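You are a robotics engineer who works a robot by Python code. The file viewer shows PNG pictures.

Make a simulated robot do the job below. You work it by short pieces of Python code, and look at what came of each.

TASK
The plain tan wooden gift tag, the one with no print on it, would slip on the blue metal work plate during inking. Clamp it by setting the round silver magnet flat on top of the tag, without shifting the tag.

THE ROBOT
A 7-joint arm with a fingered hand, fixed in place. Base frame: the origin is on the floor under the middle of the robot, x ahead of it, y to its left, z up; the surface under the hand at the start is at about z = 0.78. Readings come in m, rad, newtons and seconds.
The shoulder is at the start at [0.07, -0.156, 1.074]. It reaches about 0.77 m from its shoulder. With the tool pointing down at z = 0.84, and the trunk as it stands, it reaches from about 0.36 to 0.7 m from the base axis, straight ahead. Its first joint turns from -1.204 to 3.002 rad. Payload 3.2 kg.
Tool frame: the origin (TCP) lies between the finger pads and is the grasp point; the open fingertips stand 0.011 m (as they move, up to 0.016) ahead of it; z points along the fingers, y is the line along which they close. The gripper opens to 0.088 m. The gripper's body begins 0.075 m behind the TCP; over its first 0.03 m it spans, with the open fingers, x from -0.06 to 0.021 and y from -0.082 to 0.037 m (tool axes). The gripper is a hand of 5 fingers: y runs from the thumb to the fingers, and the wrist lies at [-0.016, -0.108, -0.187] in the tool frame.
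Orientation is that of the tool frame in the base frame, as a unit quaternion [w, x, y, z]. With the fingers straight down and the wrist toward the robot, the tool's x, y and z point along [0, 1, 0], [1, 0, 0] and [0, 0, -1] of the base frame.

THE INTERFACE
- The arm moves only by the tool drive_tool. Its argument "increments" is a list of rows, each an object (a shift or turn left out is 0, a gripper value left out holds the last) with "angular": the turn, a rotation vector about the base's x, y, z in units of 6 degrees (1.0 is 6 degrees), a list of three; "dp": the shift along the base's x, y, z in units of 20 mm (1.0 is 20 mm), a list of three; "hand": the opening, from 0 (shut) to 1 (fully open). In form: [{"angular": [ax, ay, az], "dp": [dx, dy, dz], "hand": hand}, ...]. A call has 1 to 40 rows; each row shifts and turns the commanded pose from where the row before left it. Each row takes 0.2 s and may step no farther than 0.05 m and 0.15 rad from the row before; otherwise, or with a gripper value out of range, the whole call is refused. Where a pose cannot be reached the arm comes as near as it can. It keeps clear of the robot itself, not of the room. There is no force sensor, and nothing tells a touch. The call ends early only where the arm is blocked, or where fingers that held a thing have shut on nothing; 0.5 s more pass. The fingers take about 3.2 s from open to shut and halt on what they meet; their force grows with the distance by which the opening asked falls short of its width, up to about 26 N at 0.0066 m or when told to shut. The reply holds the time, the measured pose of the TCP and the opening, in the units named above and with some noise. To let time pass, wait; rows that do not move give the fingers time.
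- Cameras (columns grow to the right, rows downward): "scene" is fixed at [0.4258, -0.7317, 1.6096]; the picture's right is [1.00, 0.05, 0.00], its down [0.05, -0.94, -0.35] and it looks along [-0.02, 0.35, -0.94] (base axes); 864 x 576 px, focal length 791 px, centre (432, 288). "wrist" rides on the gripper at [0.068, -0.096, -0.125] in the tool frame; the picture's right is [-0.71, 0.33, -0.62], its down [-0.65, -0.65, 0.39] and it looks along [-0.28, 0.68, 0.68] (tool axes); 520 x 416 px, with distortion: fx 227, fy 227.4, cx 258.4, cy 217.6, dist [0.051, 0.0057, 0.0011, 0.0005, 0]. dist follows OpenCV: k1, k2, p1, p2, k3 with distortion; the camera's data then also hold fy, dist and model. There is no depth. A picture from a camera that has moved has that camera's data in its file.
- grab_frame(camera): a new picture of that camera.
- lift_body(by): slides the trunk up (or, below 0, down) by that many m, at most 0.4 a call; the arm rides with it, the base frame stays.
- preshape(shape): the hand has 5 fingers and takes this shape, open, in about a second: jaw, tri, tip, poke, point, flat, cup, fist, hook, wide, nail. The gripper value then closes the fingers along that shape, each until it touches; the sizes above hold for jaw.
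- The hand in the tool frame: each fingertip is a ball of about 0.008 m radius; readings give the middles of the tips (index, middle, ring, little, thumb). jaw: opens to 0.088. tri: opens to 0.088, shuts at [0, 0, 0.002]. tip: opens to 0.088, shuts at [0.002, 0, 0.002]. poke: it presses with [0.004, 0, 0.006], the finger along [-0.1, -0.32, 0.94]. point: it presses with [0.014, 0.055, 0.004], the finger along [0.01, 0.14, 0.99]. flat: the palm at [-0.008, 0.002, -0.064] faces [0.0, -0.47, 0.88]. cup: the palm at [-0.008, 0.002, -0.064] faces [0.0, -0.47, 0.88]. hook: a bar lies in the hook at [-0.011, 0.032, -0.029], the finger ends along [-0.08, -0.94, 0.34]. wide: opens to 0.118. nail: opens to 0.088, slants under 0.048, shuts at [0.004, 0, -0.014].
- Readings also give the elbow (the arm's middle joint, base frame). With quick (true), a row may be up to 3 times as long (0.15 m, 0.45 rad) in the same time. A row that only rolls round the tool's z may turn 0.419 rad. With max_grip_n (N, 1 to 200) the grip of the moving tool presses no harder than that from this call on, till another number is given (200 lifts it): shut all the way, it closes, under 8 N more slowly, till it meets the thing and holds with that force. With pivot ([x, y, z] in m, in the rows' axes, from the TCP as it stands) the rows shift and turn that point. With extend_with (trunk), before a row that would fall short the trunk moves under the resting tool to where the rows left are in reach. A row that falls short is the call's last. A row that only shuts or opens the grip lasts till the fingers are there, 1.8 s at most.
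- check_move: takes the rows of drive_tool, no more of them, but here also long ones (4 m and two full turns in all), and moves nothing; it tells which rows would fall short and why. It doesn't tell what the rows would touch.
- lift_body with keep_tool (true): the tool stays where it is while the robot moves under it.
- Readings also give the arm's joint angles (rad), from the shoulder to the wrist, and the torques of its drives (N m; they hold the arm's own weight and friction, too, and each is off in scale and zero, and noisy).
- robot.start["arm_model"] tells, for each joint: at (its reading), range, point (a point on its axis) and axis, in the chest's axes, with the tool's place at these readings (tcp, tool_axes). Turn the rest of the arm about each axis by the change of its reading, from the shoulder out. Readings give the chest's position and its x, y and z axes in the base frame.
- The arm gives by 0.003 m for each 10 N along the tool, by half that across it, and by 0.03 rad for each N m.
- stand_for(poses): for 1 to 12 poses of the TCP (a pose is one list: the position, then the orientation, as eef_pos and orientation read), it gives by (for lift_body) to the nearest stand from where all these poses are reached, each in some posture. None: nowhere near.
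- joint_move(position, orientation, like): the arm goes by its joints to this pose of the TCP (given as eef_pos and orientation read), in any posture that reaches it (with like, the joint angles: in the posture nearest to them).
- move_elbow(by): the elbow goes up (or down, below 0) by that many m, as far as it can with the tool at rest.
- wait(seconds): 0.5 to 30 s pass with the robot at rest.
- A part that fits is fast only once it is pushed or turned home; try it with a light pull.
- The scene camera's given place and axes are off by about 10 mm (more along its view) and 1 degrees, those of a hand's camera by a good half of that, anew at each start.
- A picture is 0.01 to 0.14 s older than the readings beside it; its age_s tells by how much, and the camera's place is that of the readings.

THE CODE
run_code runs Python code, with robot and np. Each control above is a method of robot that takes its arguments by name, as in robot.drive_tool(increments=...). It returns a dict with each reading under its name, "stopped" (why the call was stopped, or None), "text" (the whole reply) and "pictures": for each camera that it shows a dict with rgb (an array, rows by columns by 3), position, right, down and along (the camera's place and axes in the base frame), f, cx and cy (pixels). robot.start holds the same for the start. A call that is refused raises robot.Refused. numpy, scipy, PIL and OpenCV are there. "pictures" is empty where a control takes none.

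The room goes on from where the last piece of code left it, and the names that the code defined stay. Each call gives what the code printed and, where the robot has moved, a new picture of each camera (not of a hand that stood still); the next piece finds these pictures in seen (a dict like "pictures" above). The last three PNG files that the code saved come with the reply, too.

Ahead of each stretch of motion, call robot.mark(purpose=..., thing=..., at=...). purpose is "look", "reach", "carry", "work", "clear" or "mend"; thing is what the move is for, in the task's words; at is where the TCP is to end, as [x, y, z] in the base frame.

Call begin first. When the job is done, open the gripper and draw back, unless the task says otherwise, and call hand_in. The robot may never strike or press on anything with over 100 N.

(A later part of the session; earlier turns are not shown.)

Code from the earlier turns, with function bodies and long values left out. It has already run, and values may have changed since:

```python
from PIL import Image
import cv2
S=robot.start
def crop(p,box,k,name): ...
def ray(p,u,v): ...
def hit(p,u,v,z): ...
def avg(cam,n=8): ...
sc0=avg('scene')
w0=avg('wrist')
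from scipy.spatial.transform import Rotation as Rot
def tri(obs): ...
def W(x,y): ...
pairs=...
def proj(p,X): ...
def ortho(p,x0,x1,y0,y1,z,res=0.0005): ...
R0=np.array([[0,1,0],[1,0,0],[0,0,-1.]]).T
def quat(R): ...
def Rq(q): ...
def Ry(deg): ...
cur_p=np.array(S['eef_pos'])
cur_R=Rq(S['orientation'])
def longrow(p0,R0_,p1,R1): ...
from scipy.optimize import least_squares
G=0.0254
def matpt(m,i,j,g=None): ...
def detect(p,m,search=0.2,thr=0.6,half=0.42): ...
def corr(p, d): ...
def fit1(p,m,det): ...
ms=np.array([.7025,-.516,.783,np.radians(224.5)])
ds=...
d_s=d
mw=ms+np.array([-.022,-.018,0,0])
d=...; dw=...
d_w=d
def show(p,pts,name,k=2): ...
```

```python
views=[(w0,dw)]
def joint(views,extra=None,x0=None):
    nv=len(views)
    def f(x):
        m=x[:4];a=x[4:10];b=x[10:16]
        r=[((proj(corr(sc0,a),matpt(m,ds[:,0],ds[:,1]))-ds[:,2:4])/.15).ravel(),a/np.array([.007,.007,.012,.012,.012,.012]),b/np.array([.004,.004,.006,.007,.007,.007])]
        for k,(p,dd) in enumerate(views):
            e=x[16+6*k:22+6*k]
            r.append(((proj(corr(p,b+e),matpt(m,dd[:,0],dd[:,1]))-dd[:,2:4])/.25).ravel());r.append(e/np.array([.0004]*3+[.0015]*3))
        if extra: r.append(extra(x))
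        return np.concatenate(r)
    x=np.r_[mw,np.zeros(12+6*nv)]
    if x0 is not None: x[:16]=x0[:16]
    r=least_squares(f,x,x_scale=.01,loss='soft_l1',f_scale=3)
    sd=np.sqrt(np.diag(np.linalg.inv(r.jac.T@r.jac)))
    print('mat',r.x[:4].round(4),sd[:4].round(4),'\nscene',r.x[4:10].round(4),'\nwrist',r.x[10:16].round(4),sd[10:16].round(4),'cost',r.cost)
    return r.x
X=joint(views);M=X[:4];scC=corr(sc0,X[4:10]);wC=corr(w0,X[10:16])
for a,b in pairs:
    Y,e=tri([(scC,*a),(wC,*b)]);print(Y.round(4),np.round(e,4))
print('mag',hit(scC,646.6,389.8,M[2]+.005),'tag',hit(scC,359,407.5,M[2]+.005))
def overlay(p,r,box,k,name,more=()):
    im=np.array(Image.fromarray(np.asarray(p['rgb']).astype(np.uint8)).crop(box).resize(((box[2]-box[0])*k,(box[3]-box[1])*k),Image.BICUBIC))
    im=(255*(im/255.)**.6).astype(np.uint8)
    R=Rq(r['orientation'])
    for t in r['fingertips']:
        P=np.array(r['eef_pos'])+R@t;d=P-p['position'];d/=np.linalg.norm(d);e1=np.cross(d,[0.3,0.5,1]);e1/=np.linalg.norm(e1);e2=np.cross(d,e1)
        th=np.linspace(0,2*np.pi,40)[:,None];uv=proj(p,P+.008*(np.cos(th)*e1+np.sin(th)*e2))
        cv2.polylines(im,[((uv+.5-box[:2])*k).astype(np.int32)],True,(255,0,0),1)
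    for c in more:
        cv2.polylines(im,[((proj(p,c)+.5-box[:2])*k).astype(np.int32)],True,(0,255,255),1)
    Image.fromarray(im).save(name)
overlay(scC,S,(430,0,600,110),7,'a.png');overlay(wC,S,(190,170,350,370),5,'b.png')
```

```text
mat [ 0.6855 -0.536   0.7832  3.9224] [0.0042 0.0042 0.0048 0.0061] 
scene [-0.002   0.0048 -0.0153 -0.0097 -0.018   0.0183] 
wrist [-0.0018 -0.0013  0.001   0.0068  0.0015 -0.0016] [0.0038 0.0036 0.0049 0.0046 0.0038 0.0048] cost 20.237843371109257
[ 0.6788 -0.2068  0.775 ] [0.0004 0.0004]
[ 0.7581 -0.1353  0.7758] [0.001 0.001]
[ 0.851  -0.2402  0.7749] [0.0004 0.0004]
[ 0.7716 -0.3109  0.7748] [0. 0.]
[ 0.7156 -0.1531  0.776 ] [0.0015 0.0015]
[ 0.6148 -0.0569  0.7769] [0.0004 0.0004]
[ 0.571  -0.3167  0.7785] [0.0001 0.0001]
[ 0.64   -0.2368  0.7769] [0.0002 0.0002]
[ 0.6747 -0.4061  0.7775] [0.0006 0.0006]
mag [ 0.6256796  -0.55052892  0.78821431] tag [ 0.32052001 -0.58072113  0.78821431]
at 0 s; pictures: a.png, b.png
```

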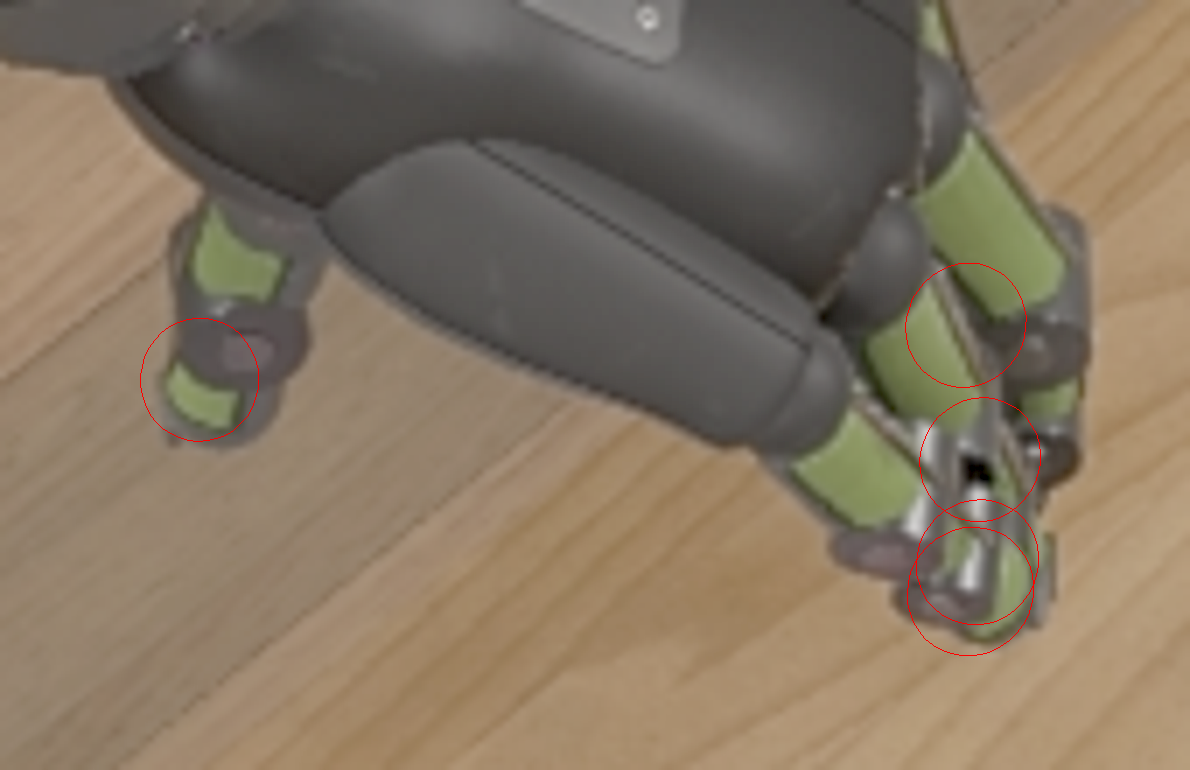

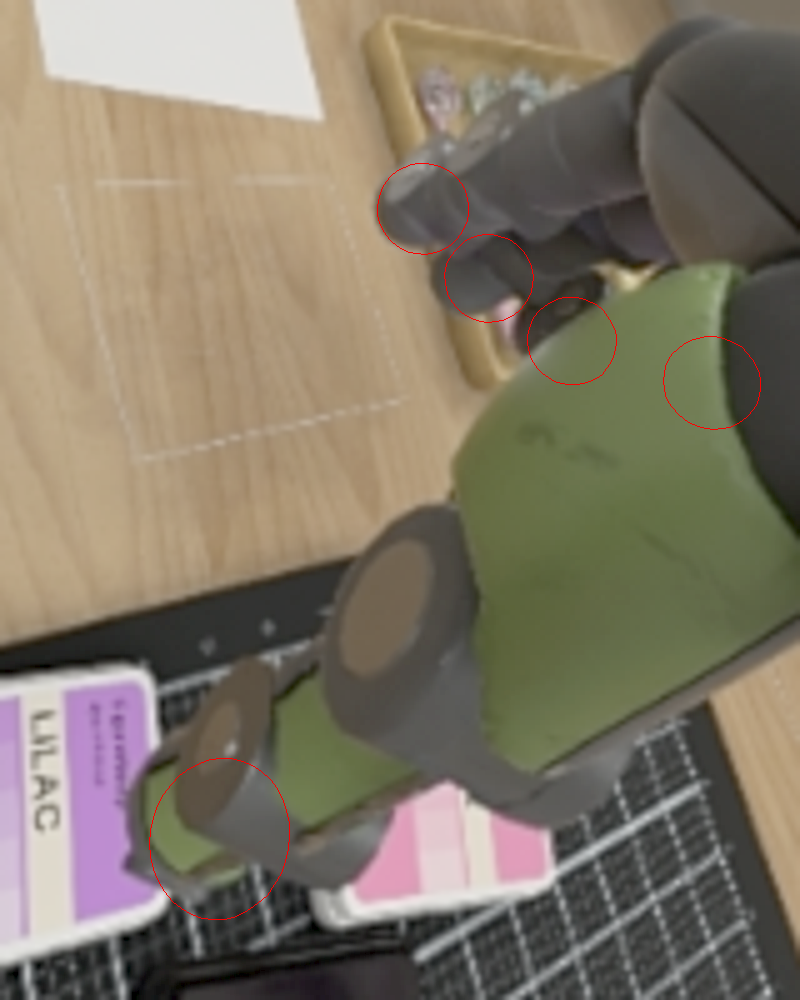

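```python
AM=S['arm_model'];lo,hi=np.array(AM['range']).T
def fk(q,cz=1.0736):
    R=np.eye(3);t=np.zeros(3);pts=[]
    for k in range(7):
        a=np.array(AM['axis'][k]);a/=np.linalg.norm(a);p=np.array(AM['point'][k]);pts.append(R@p+t)
        Rk=Rot.from_rotvec(a*(q[k]-AM['at'][k])).as_matrix();t=R@(p-Rk@p)+t;R=R@Rk
    C=np.array(S['chest axes']).T;c=np.array([-.0002,-.001,cz])
    return c+C@(R@np.array(AM['tcp'])+t),C@R@np.array(AM['tool_axes']).T,[c+C@p for p in pts]
q0=np.array(S['joint angles']);print(fk(q0)[0],S['eef_pos'])
for q4 in (.035,.2,.3,.4,.5,.6,.8,1.):
    q=q0.copy();q[3]=q4;p,R,pts=fk(q);print(q4,np.linalg.norm(pts[5]-pts[1]),R.T@(pts[5]-p),R.T@(pts[6]-p))
def RR(yaw,ax=0,ay=0):
    # ax>0: fingers lean outward (toward +y tool); ay>0: fingers lean toward +x tool
    return Ry(yaw)@Rot.from_euler('x',-ax,degrees=True).as_matrix()@Rot.from_euler('y',ay,degrees=True).as_matrix()
def ik(P,R,cz,qi=q0):
    def f(q):
        p,Rr,_=fk(q,cz);return np.r_[p-P,.3*Rot.from_matrix(Rr@R.T).as_rotvec(),1e-3*(q-qi)]
    r=least_squares(f,np.clip(qi,lo+.051,hi-.051),bounds=(lo+.05,hi-.05));return r.x,np.linalg.norm(r.fun[:6])
Pm=np.array([.626,-.551,.793]);sh=np.array([.0693,-.1556])
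for ax,ay in [(0,0),(5,0),(8,0),(10,0),(12,0),(15,0),(0,15),(0,20),(0,25),(0,30),(5,15),(5,20),(8,10),(8,15),(0,-30),(0,-40),(5,-30)]:
    w=RR(0,ax,ay)@np.array([-.016,-.108,-.187]);dd=Pm[:2]-sh
    yaw=np.degrees(np.arctan2(dd[1],dd[0])-np.arctan2(-w[1],-w[0]))
    cz=Pm[2]+w[2]+.02
    q,e=ik(Pm,RR(yaw,ax,ay),cz)
    print(ax,ay,'yaw %.0f'%yaw,'dist %.3f'%(np.linalg.norm(dd)-np.linalg.norm(w[:2])),'cz %.3f'%cz,q.round(2),round(e,4),robot.stand_for(poses=[Pm.tolist()+quat(RR(yaw,ax,ay))])['text'])
```

```text
[ 0.46680204 -0.27796207  0.99501239] [0.4683, -0.2797, 0.9937]
0.035 0.5520218184732322 [-0.0162132  -0.10777098 -0.18675632] [-0.01616385 -0.07470168 -0.14283316]
0.2 0.5540068787216635 [-0.01621322 -0.10777095 -0.18675632] [-0.01616386 -0.07470166 -0.14283316]
0.3 0.553392927649523 [-0.01621322 -0.10777093 -0.18675632] [-0.01616387 -0.07470165 -0.14283316]
0.4 0.551408865403247 [-0.01621323 -0.10777092 -0.18675633] [-0.01616387 -0.07470163 -0.14283316]
0.5 0.5480597932294804 [-0.01621324 -0.1077709  -0.18675634] [-0.01616388 -0.07470162 -0.14283317]
0.6 0.54335432655534 [-0.01621324 -0.10777088 -0.18675635] [-0.01616388 -0.07470161 -0.14283318]
0.8 0.5299261488848431 [-0.01621325 -0.10777086 -0.18675638] [-0.01616388 -0.07470159 -0.14283321]
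1.0 0.5112628521104317 [-0.01621325 -0.10777084 -0.18675642] [-0.01616389 -0.07470158 -0.14283323]
0 0 yaw -44 dist 0.574 cz 1.000 [ 1.57  0.34 -1.41  0.54 -1.57  0.81  2.95] 0.0258 by: None
5 0 yaw -43 dist 0.558 cz 0.990 [ 1.58  0.33 -1.41  0.53 -1.58  0.75  2.95] 0.0112 by: None
8 0 yaw -42 dist 0.549 cz 0.983 [ 1.58  0.33 -1.4   0.53 -1.59  0.71  2.95] 0.0028 by: None
10 0 yaw -42 dist 0.543 cz 0.978 [ 1.74  0.35 -1.    0.59 -2.05  0.56  2.95] 0.0001 by: None
12 0 yaw -42 dist 0.537 cz 0.973 [ 1.78  0.31 -0.98  0.69 -2.    0.5   2.86] 0.0 by: None
15 0 yaw -41 dist 0.529 cz 0.966 [ 1.84  0.28 -0.94  0.8  -1.93  0.41  2.73] 0.0 by: None
0 15 yaw -66 dist 0.557 cz 0.989 [ 1.78  0.19 -1.09  0.99 -1.57  0.57  2.95] 0.0506 by: None
0 20 yaw -72 dist 0.549 cz 0.983 [ 1.86  0.2  -0.98  1.07 -1.57  0.46  2.95] 0.0524 by: None
0 25 yaw -76 dist 0.540 cz 0.976 [ 1.96  0.72  0.16  0.65 -0.85 -0.57  1.26] 0.0001 by: None
0 30 yaw -80 dist 0.531 cz 0.967 [ 2.06  0.72  0.06  0.79 -0.92 -0.48  1.48] 0.0001 by: None
5 15 yaw -63 dist 0.544 cz 0.979 [ 1.76  0.19 -1.13  0.95 -1.57  0.55  2.95] 0.0319 by: None
5 20 yaw -68 dist 0.537 cz 0.973 [ 1.84  0.18 -1.03  1.02 -1.57  0.45  2.95] 0.0339 by: None
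8 10 yaw -55 dist 0.542 cz 0.978 [ 1.69  0.21 -1.24  0.83 -1.57  0.6   2.95] 0.0168 by: None
8 15 yaw -61 dist 0.537 cz 0.973 [ 1.76  0.18 -1.14  0.93 -1.57  0.53  2.95] 0.0215 by: None
0 -30 yaw 1 dist 0.549 cz 0.983 [ 1.73  0.43 -0.86  0.47 -2.09  0.6   2.03] 0.0001 by: None
0 -40 yaw 10 dist 0.530 cz 0.967 [ 1.92  0.36 -0.71  0.79 -1.98  0.4   1.48] 0.0 by: None
5 -30 yaw -2 dist 0.537 cz 0.973 [ 1.85  0.36 -0.81  0.7  -2.01  0.46  1.91] 0.0 by: None
at 0 s; pictures: scene, wrist
```

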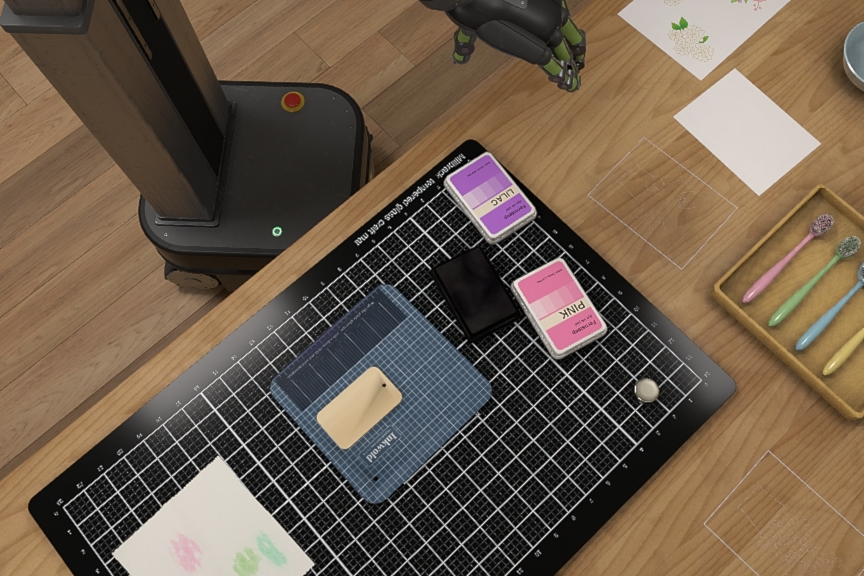

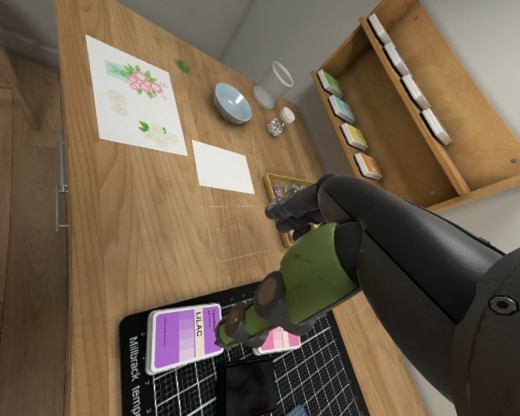

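```python
def chk(P,R,p0=None,R0_=None):
    r=robot.check_move(increments=[longrow(cur_p if p0 is None else p0,cur_R if R0_ is None else R0_,P,R)]);return r['text'].split('\nfingertips')[0]
for ax,ay in [(8,0),(10,0),(12,0),(15,0),(20,0),(25,0),(30,0),(0,25),(0,30),(0,40),(5,20),(8,15),(0,-35),(0,-40),(0,-50),(5,-30),(8,-25)]:
    w=RR(0,ax,ay)@np.array([-.016,-.108,-.187]);dd=Pm[:2]-sh
    yaw=np.degrees(np.arctan2(dd[1],dd[0])-np.arctan2(-w[1],-w[0]))
    R=RR(yaw,ax,ay)
    for dz in (0,.11):
        P=Pm+[0,0,dz];dist=np.linalg.norm(P+R@np.array([-.016,-.108,-.187])-[.0693,-.1556,1.074])
        print(ax,ay,'yaw %.0f dz %.2f dist %.3f'%(yaw,dz,dist),chk(P,R))
    print('   ',robot.stand_for(poses=[Pm.tolist()+quat(R)])['text'])
```

```text
8 0 yaw -42 dz 0.00 dist 0.560 would fall short: row 1 (row 1: joint 7 at its end (1 is at the shoulder); short by 0.007 m and 0.017 rad; the last pose is in reach with the trunk moved by -0.05 m; with extend_with the robot looks for a place from which the rows are in reach)
8 0 yaw -42 dz 0.11 dist 0.549 every row is in reach
    by: None
10 0 yaw -42 dz 0.00 dist 0.555 every row is in reach
10 0 yaw -42 dz 0.11 dist 0.543 every row is in reach
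    by: None
12 0 yaw -42 dz 0.00 dist 0.551 every row is in reach
12 0 yaw -42 dz 0.11 dist 0.538 every row is in reach
    by: None
15 0 yaw -41 dz 0.00 dist 0.545 every row is in reach
15 0 yaw -41 dz 0.11 dist 0.530 every row is in reach
    by: None
20 0 yaw -41 dz 0.00 dist 0.536 every row is in reach
20 0 yaw -41 dz 0.11 dist 0.518 every row is in reach
    by: -0.1
25 0 yaw -41 dz 0.00 dist 0.529 every row is in reach
25 0 yaw -41 dz 0.11 dist 0.507 every row is in reach
    by: -0.1
30 0 yaw -40 dz 0.00 dist 0.524 every row is in reach
30 0 yaw -40 dz 0.11 dist 0.499 every row is in reach
    by: -0.1
0 25 yaw -76 dz 0.00 dist 0.553 would fall short: row 1 (row 1: joint 7 at its end (1 is at the shoulder); short by 0.05 m and 0.192 rad; another posture of the arm reaches the last pose; with extend_with the robot looks for a place from which the rows are in reach)
0 25 yaw -76 dz 0.11 dist 0.540 would fall short: row 1 (row 1: joint 7 at its end (1 is at the shoulder); short by 0.058 m and 0.244 rad; another posture of the arm reaches the last pose; with extend_with the robot looks for a place from which the rows are in reach)
    by: None
0 30 yaw -80 dz 0.00 dist 0.546 every row is in reach
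0 30 yaw -80 dz 0.11 dist 0.531 would fall short: row 1 (row 1: joint 7 at its end (1 is at the shoulder); short by 0.055 m and 0.244 rad; another posture of the arm reaches the last pose; with extend_with the robot looks for a place from which the rows are in reach)
    by: None
0 40 yaw -86 dz 0.00 dist 0.533 every row is in reach
0 40 yaw -86 dz 0.11 dist 0.513 every row is in reach
    by: -0.1
5 20 yaw -68 dz 0.00 dist 0.551 would fall short: row 1 (row 1: joint 7 at its end (1 is at the shoulder); short by 0.032 m and 0.105 rad; another posture of the arm reaches the last pose; with extend_with the robot looks for a place from which the rows are in reach)
5 20 yaw -68 dz 0.11 dist 0.537 would fall short: row 1 (row 1: joint 7 at its end (1 is at the shoulder); short by 0.037 m and 0.14 rad; another posture of the arm reaches the last pose; with extend_with the robot looks for a place from which the rows are in reach)
    by: None
8 15 yaw -61 dz 0.00 dist 0.550 would fall short: row 1 (row 1: joint 7 at its end (1 is at the shoulder); short by 0.019 m and 0.052 rad; another posture of the arm reaches the last pose; with extend_with the robot looks for a place from which the rows are in reach)
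8 15 yaw -61 dz 0.11 dist 0.537 would fall short: row 1 (row 1: joint 7 at its end (1 is at the shoulder); short by 0.02 m and 0.07 rad; another posture of the arm reaches the last pose; with extend_with the robot looks for a place from which the rows are in reach)
    by: None
0 -35 yaw 6 dz 0.00 dist 0.552 every row is in reach
0 -35 yaw 6 dz 0.11 dist 0.540 every row is in reach
    by: None
0 -40 yaw 10 dz 0.00 dist 0.545 every row is in reach
0 -40 yaw 10 dz 0.11 dist 0.530 every row is in reach
    by: None
0 -50 yaw 16 dz 0.00 dist 0.533 every row is in reach
0 -50 yaw 16 dz 0.11 dist 0.513 every row is in reach
    by: -0.1
5 -30 yaw -2 dz 0.00 dist 0.550 every row is in reach
5 -30 yaw -2 dz 0.11 dist 0.537 every row is in reach
    by: None
8 -25 yaw -9 dz 0.00 dist 0.550 every row is in reach
8 -25 yaw -9 dz 0.11 dist 0.536 every row is in reach
    by: None
at 0 s; pictures: scene, wrist
```

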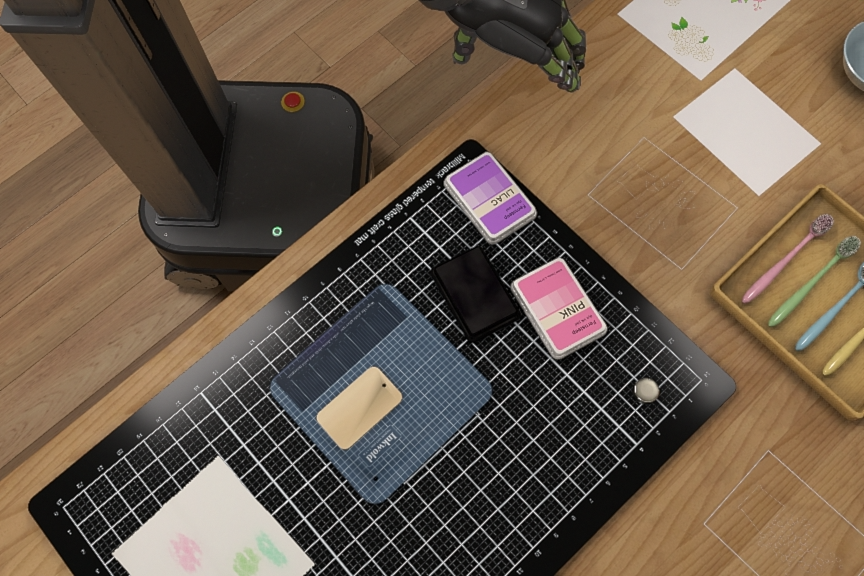

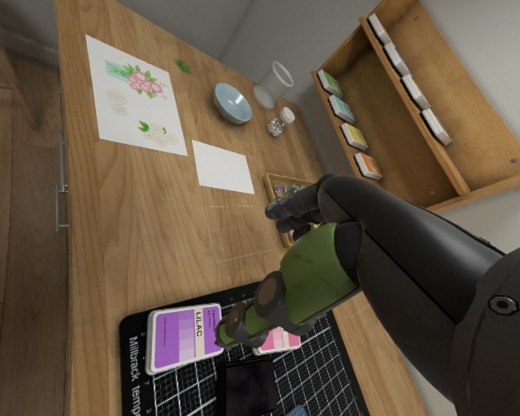

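```python
sc1=avg('scene',20);scC['rgb']=(sc1['rgb']*20+sc0['rgb']*8)/28
o=ortho(scC,.596,.656,-.581,-.521,M[2],res=.00006)
o=(255*(o/255.)**.5).astype(np.uint8);Image.fromarray(o).save('a.png')
print(scC['position'])
o=ortho(scC,.21,.41,-.69,-.51,M[2],res=.00018)
o=(255*(o/255.)**.7).astype(np.uint8);Image.fromarray(o).save('b.png')
```

```text
[ 0.42433487 -0.74155492  1.62226997]
at 0 s; pictures: a.png, b.png
```

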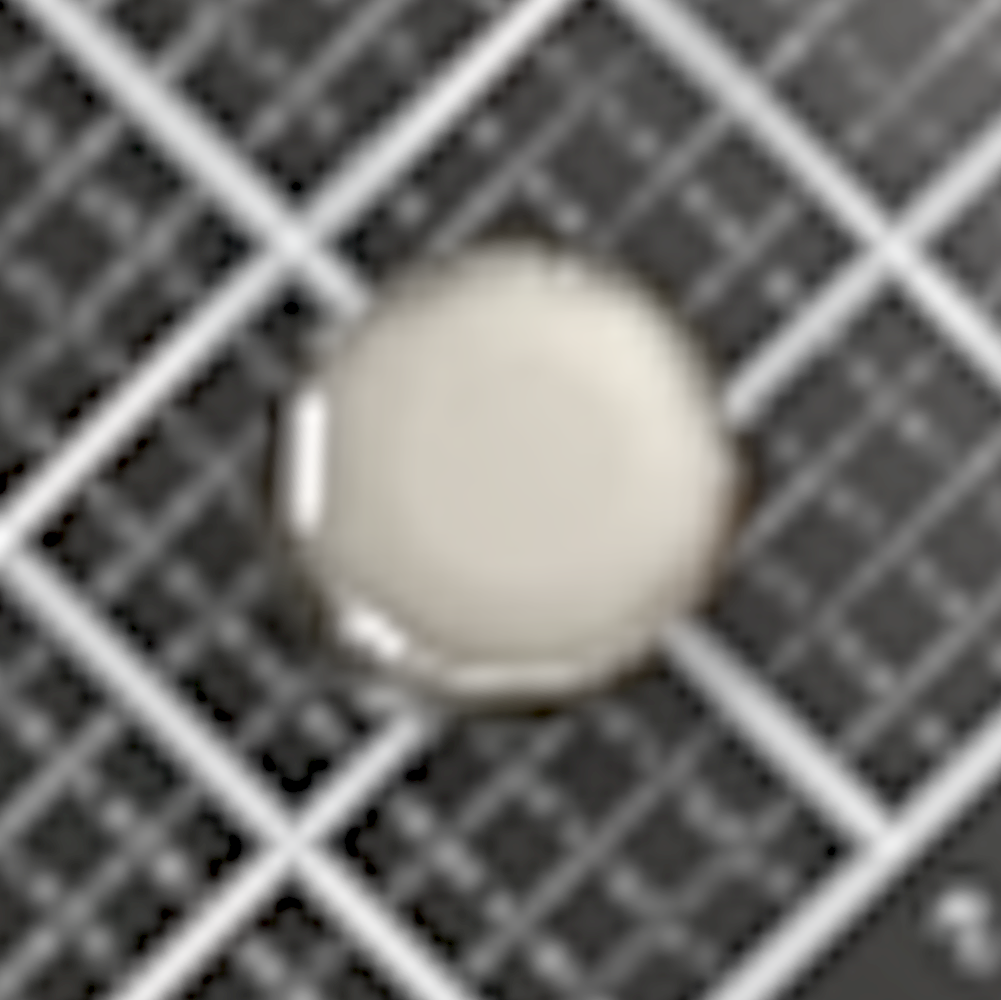

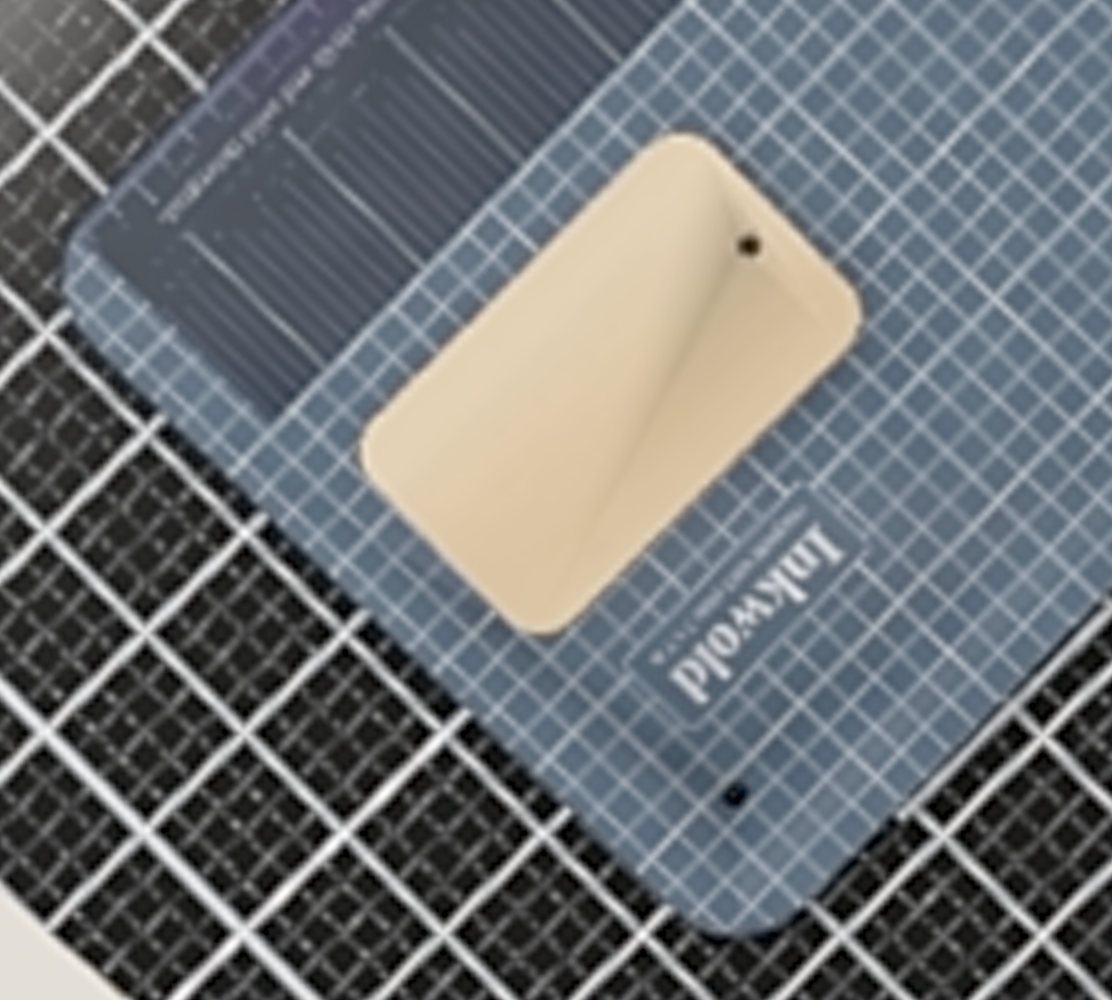

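```python
robot.mark(purpose="reach",thing="round silver magnet",at=[.626,-.551,.793])
def rep(r):
    global cur,cur_p,cur_R
    cur=r;cur_p=np.array(r['eef_pos']);cur_R=Rq(r['orientation']);print(r['text'])
r=robot.preshape(shape='tip');rep(r)
r=robot.lift_body(by=-.09);rep(r)
w1=avg('wrist');s1=avg('scene');r1=r
d1=detect(corr(w1,X[10:16]),M,.2,.6);print(len(d1))
```

```text
clock: 0.9
eef_pos: [0.4686, -0.2798, 0.9939]
orientation: [0.0, 0.708, 0.707, 0.001]
opening: 0.0879
shape: tip
fingertips: [[0.0011, 0.0484, -0.0017], [-0.01, 0.0002, -0.0383], [-0.029, -0.0043, -0.0442], [-0.0421, -0.0077, -0.0473], [-0.0002, -0.053, 0.0017]]
joint angles: [2.824, -0.339, -0.681, 2.042, -1.922, 0.785, 1.852]
joint torques: [8.5, -1.81, -2.91, -5.82, 0.63, -0.24, -0.03]
elbow: [0.1685, -0.0898, 1.2948]
trunk travel left (down, up): [-0.699, 0.141]
chest position: [-0.0003, -0.001, 1.0736]
chest axes: [[1.0, 0.0, -0.0004], [0.0, 1.0, 0.0011], [0.0004, -0.0011, 1.0]]
clock: 2.6
eef_pos: [0.4678, -0.2805, 0.9032]
orientation: [0.0, 0.708, 0.707, 0.001]
opening: 0.0879
shape: tip
fingertips: [[0.0011, 0.0484, -0.0017], [-0.0104, -0.0003, -0.0401], [-0.0288, -0.0041, -0.0469], [-0.0437, -0.0077, -0.0537], [-0.0002, -0.053, 0.0017]]
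joint angles: [2.824, -0.339, -0.681, 2.044, -1.922, 0.785, 1.85]
joint torques: [7.8, -1.02, -2.69, -5.41, 0.69, -0.3, -0.04]
elbow: [0.1655, -0.09, 1.2042]
trunk travel left (down, up): [-0.609, 0.231]
chest position: [0.0002, -0.0002, 0.9839]
chest axes: [[1.0, 0.0, -0.0004], [0.0, 1.0, 0.001], [0.0004, -0.001, 1.0]]
24
at 3 s; pictures: scene, wrist
```

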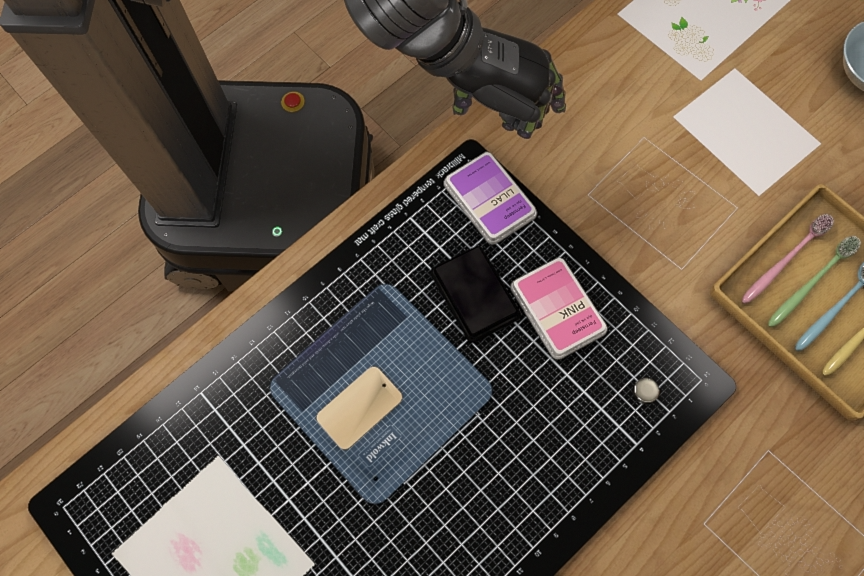

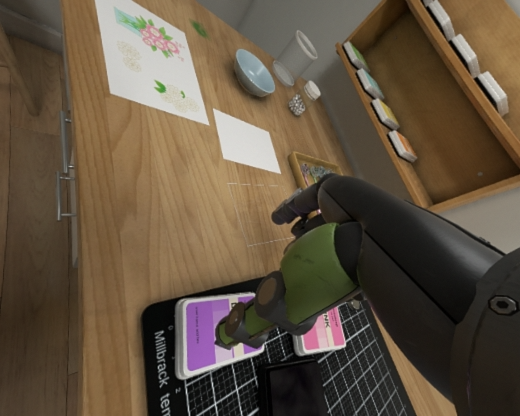

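```python
views.append((w1,d1));X=joint(views,x0=X)
def upd():
    global M,scC,Pmag,Ptag
    M=X[:4];rgb=scC['rgb'];scC=corr(sc0,X[4:10]);scC['rgb']=rgb
    Pmag=hit(scC,*uvm,M[2]+.007);Ptag=hit(scC,*uvt,M[2]+.005);print('mag',Pmag,'tag',Ptag)
uvm=proj(scC,[.596+512*.00006,-.521-473*.00006,M[2]]);uvt=proj(scC,[.21+611*.00018,-.51-383*.00018,M[2]])
upd()
def circ(c,r,z):
    th=np.linspace(0,2*np.pi,60);return np.c_[c[0]+r*np.cos(th),c[1]+r*np.sin(th),np.full(60,z)]
overlay(corr(w1,X[10:16]+X[22:28]),r1,(335,285,375,325),20,'a.png',[circ(Pmag,.013,M[2]),circ(Pmag,.013,M[2]+.007)])
overlay(corr(s1,X[4:10]),r1,(430,40,600,150),7,'b.png')
for ax,ay in [(0,-30),(0,-33),(0,-36),(2,-27),(2,-30),(2,-33),(4,-22),(4,-26),(4,-30)]:
    w=RR(0,ax,ay)@np.array([-.018,-.108,-.189]);dd=Pmag[:2]-sh
    yaw=np.degrees(np.arctan2(dd[1],dd[0])-np.arctan2(-w[1],-w[0]));R=RR(yaw,ax,ay)
    P=np.r_[Pmag[:2],M[2]+.008]-R@[.002,0,.002]
    print(ax,ay,round(yaw),round(np.linalg.norm(P+R@np.array([-.016,-.108,-.187])-[.0695,-.155,.984]),4),chk(P,R))
```

```text
mat [ 0.685  -0.5361  0.7823  3.9235] [0.0042 0.0041 0.0046 0.006 ] 
scene [-0.0022  0.0053 -0.0146 -0.0098 -0.0183  0.0173] 
wrist [-0.0018 -0.0015  0.0009  0.0073  0.0007 -0.0005] [0.0038 0.0036 0.0049 0.0041 0.003  0.0043] cost 26.194515325777893
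mag [ 0.6246075  -0.55109399  0.78934561] tag [ 0.32020866 -0.58034341  0.78734561]
0 -30 1 0.5486 every row is in reach
0 -33 4 0.5433 every row is in reach
0 -36 6 0.5379 every row is in reach
2 -27 -4 0.5486 every row is in reach
2 -30 -1 0.5439 every row is in reach
2 -33 2 0.539 every row is in reach
4 -22 -11 0.5503 every row is in reach
4 -26 -6 0.5451 every row is in reach
4 -30 -2 0.5393 every row is in reach
at 3 s; pictures: scene, wrist, a.png, b.png
```

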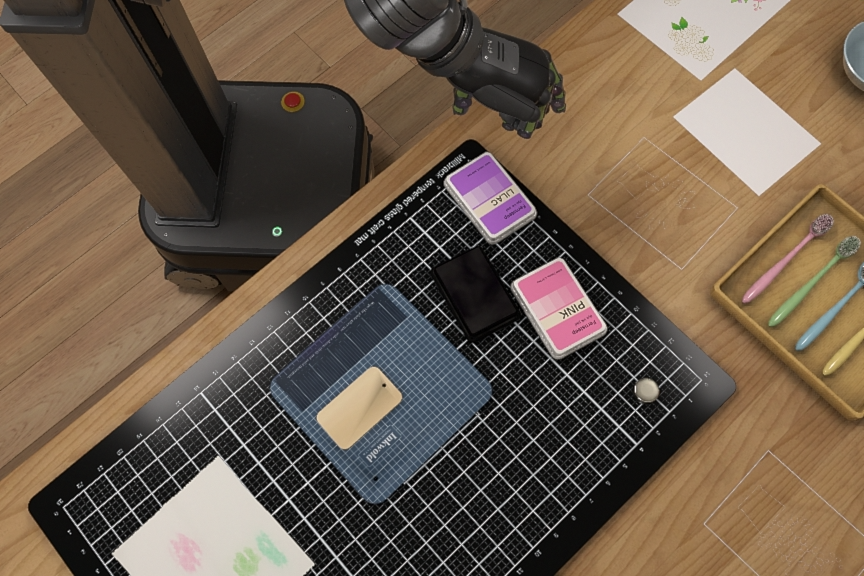

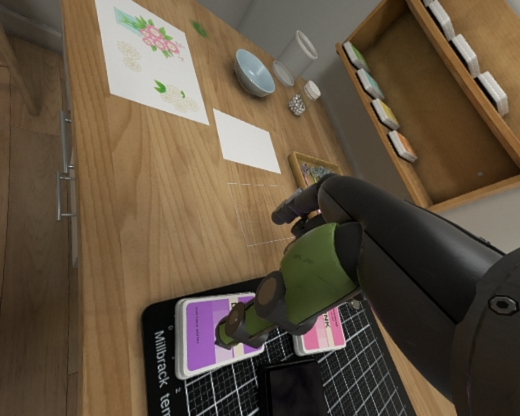

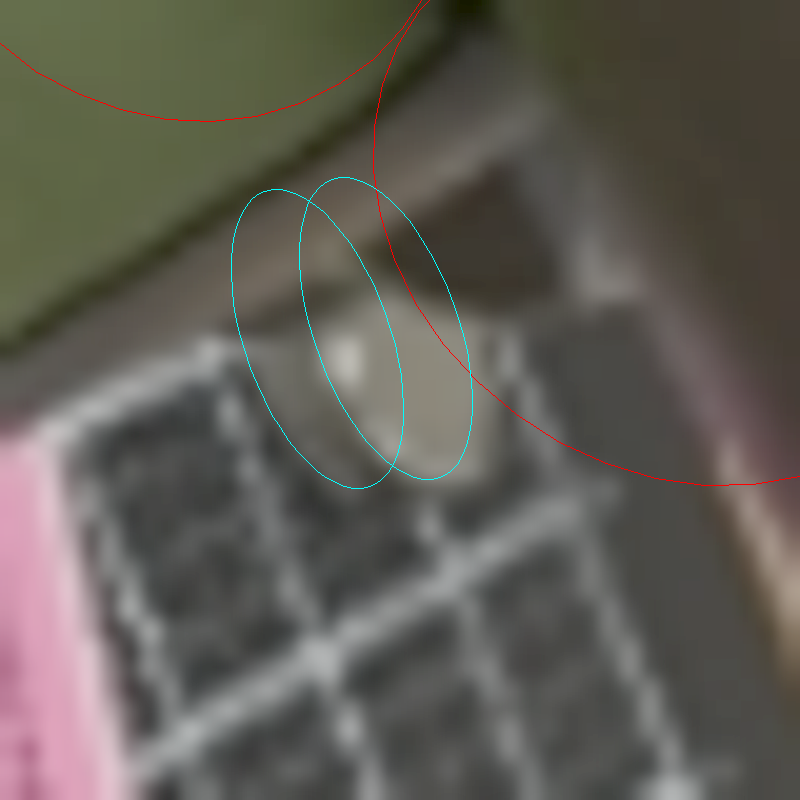

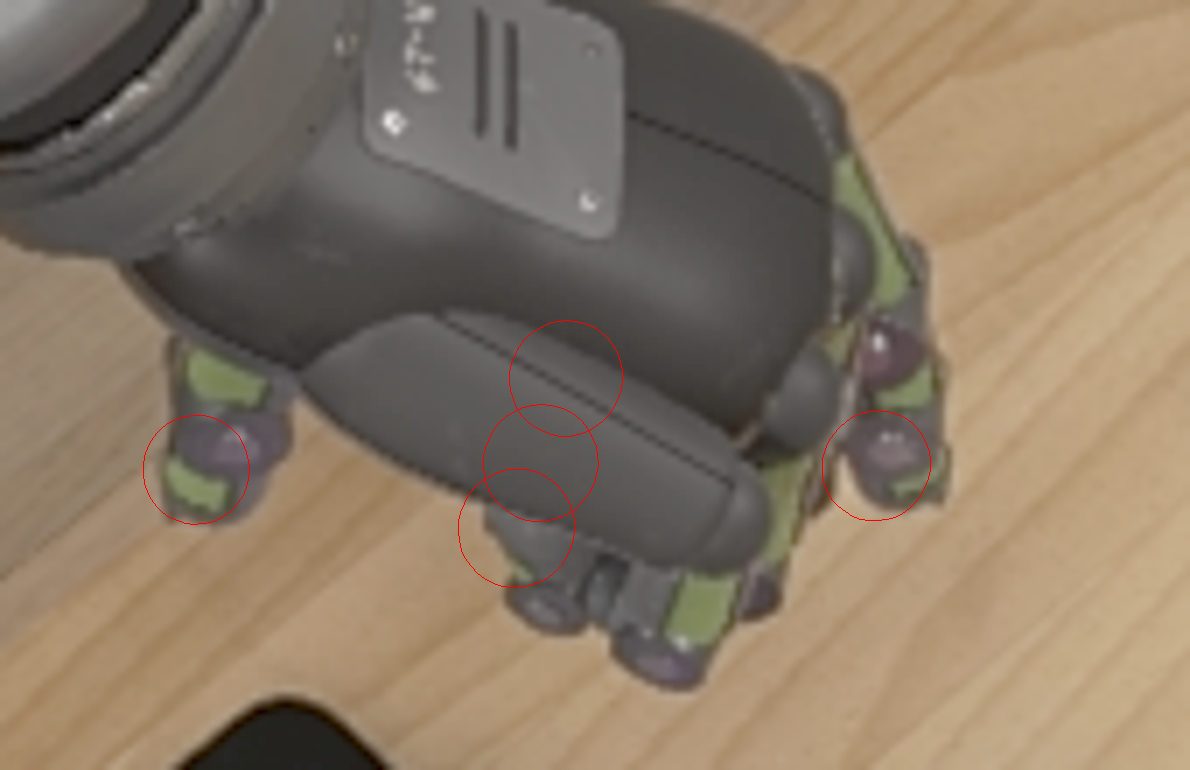

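```python
def path(P,R,n,hand=None,via=None,h0=None):
    P=np.array(P,float);rv=Rot.from_matrix(R@cur_R.T).as_rotvec();t=np.linspace(0,1,n+1);s=3*t**2-2*t**3
    cp=[cur_p]+[np.array(v,float) for v in (via or [])]+[P]
    def bez(u):
        c=list(cp)
        while len(c)>1:c=[(1-u)*a+u*b for a,b in zip(c,c[1:])]
        return c[0]
    rows=[]
    for k in range(n):
        row={'dp':((bez(s[k+1])-bez(s[k]))/.02).tolist(),'angular':(rv*(s[k+1]-s[k])/np.radians(6)).tolist()}
        if hand is not None: row['hand']=float(hand if h0 is None else h0+(hand-h0)*t[k+1])
        rows.append(row)
    return rows
Rg=RR(2,0,-31);Ph=np.array([.617,-.545,.835])
rows=path(Ph,Rg,13,hand=.5,via=[[.59,-.50,.89]],h0=1.)
c=robot.check_move(increments=rows);print(c['text'])
if 'every row' in c['text']:
    robot.mark(purpose="reach",thing="round silver magnet",at=[.622,-.551,.793])
    r=robot.drive_tool(increments=rows);rep(r)
    w2=avg('wrist');s2=avg('scene');r2=r
    d2=detect(corr(w2,X[10:16]),M,.25,.6);print(len(d2));show(w2,d2,'a.png',3)
```

```text
every row is in reach
fingertips at the last pose, as now bent (base frame): [[0.665, -0.539, 0.838], [0.616, -0.531, 0.876], [0.612, -0.543, 0.892], [0.61, -0.552, 0.904], [0.563, -0.546, 0.835]]
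clock: 6.5
eef_pos: [0.617, -0.5426, 0.8366]
orientation: [0.19, 0.67, 0.693, -0.188]
opening: 0.043
shape: tip
fingertips: [[0.0005, 0.0285, 0.002], [-0.0106, -0.001, -0.0398], [-0.028, -0.0039, -0.0467], [-0.0416, -0.006, -0.0525], [0.0003, -0.0303, 0.0029]]
joint angles: [1.93, 0.3, -0.909, 0.754, -2.026, 0.6, 1.862]
joint torques: [13.57, -3.7, -2.75, -5.34, 0.39, -0.97, 0.03]
elbow: [0.2937, -0.2458, 1.0528]
joints allow a turn about the tool's z of: [0.698, -0.175]
trunk travel left (down, up): [-0.609, 0.231]
chest position: [0.0002, -0.0023, 0.983]
chest axes: [[1.0, 0.0, -0.0011], [0.0, 1.0, 0.0018], [0.0011, -0.0018, 1.0]]
14
at 7 s; pictures: scene, wrist, a.png
```

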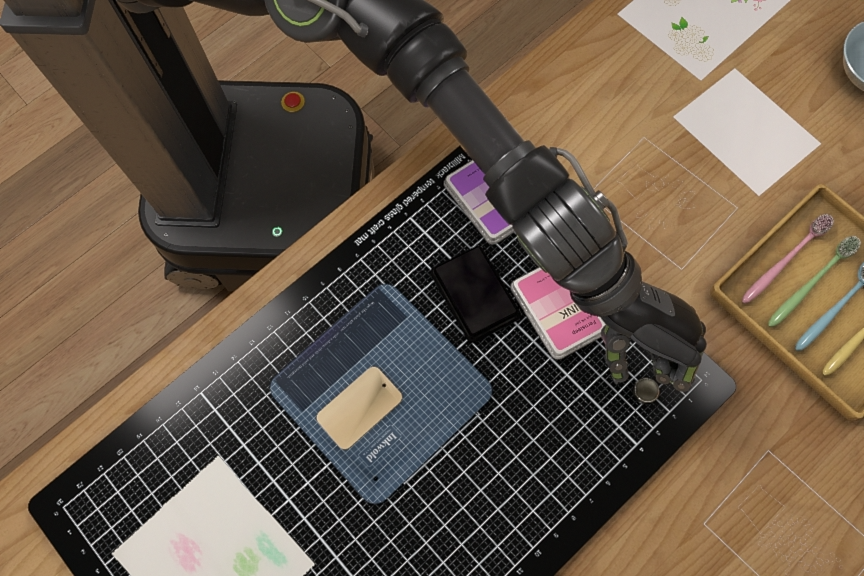

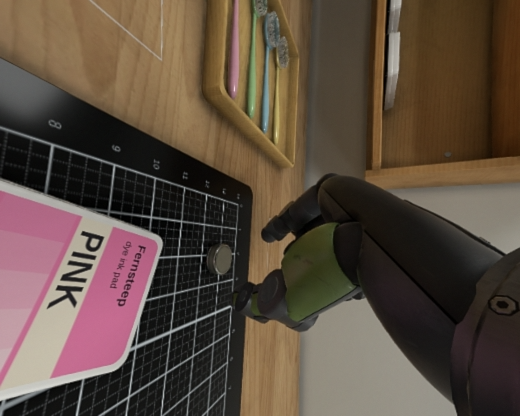

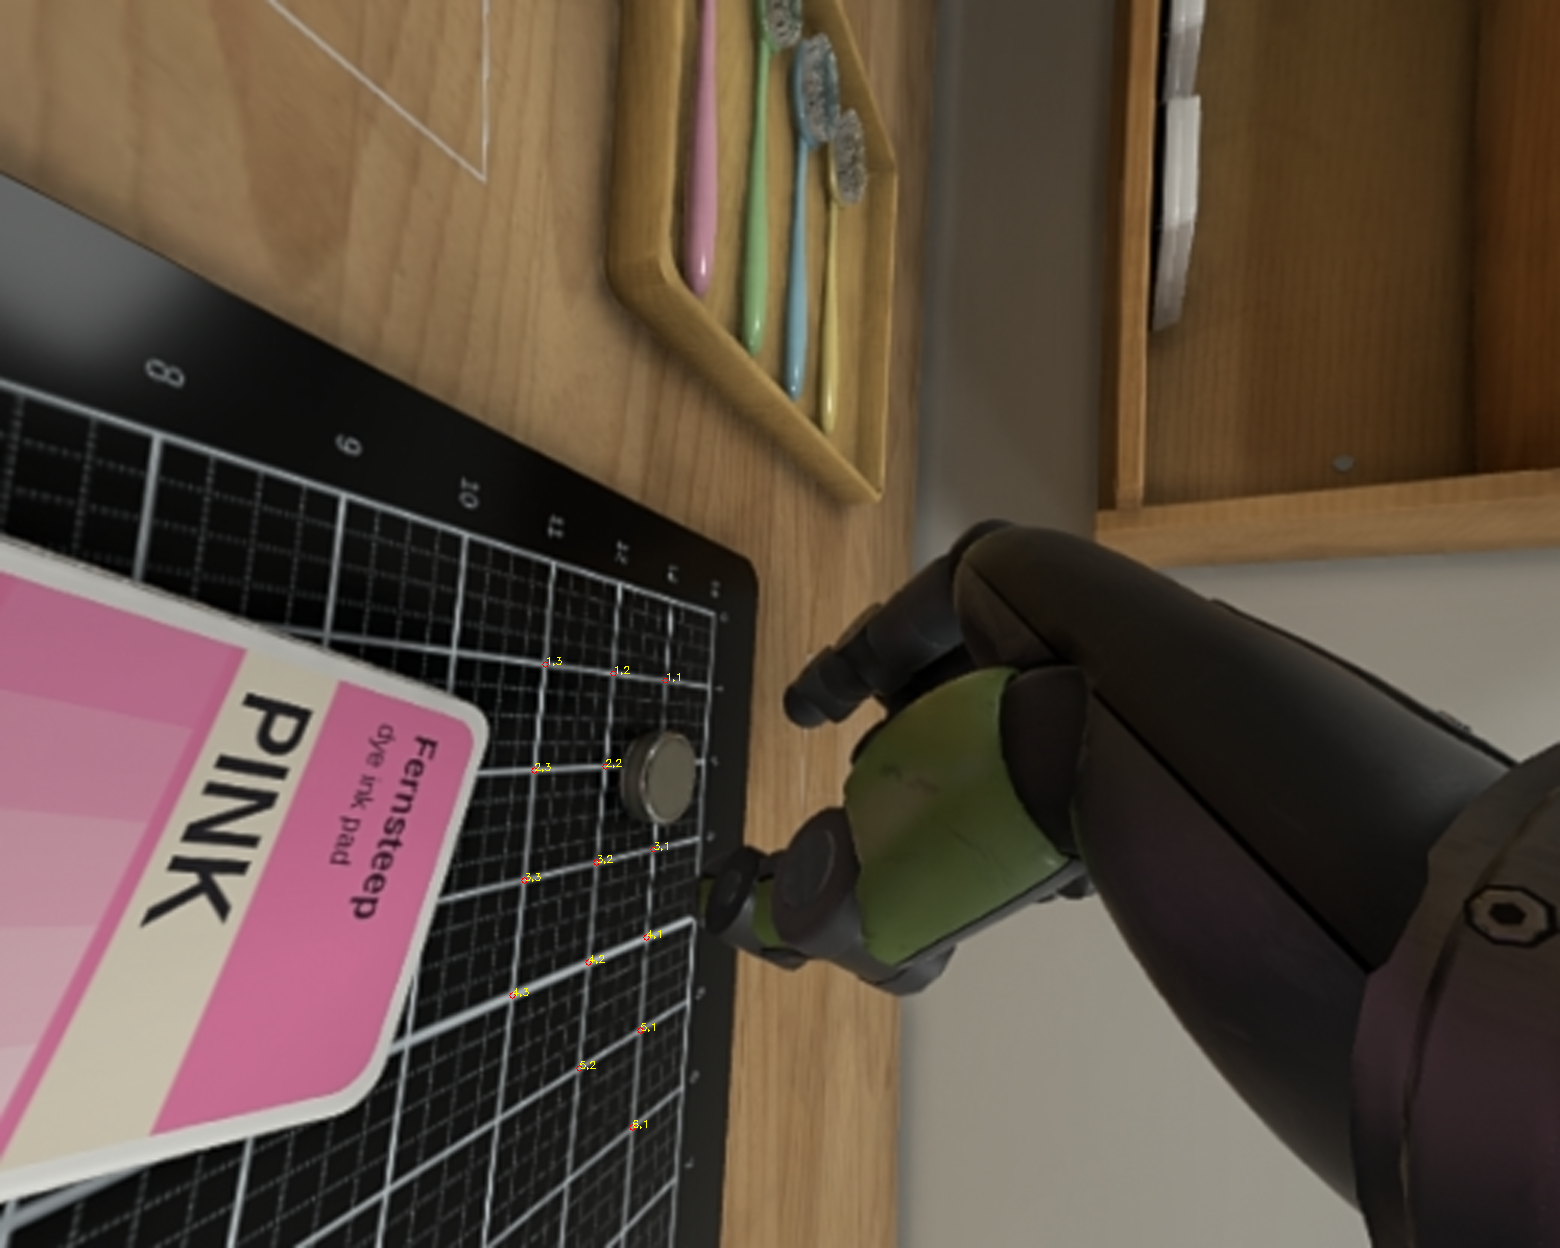

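```python
views.append((w2,d2));X=joint(views,x0=X);upd()
wC=corr(w2,X[10:16]+X[28:34])
Pmag=hit(scC,*uvm,M[2]+.008)
overlay(wC,r2,(195,205,315,335),9,'a.png',[circ(Pmag,.013,M[2]),circ(Pmag,.013,M[2]+.008)])
overlay(corr(s2,X[4:10]),r2,(595,330,715,420),10,'b.png',[circ(Pmag,.013,M[2]+.008)])
g=robot.grab_frame(camera='wrist');print(g['text']);print(w2['position'],cur_R.T@(w2['position']-cur_p), Rq(S['orientation']).T@(w0['position']-S['eef_pos']))
```

```text
mat [ 0.6848 -0.5371  0.7874  3.9255] [0.004  0.0016 0.0014 0.0021] 
scene [-0.0021  0.005  -0.0198 -0.0098 -0.019   0.0154] 
wrist [ 0.0024 -0.0017 -0.0032  0.0094  0.0001 -0.0005] [0.0018 0.0027 0.0031 0.002  0.0017 0.002 ] cost 29.448294507079304
mag [ 0.62443405 -0.55219901  0.79441972] tag [ 0.32009434 -0.58205654  0.79241972]
taken
[ 0.5173 -0.4238  0.9087] [ 0.06769272 -0.09626512 -0.12410747] [ 0.06904121 -0.09572099 -0.12493779]
at 7 s; pictures: a.png, b.png
```

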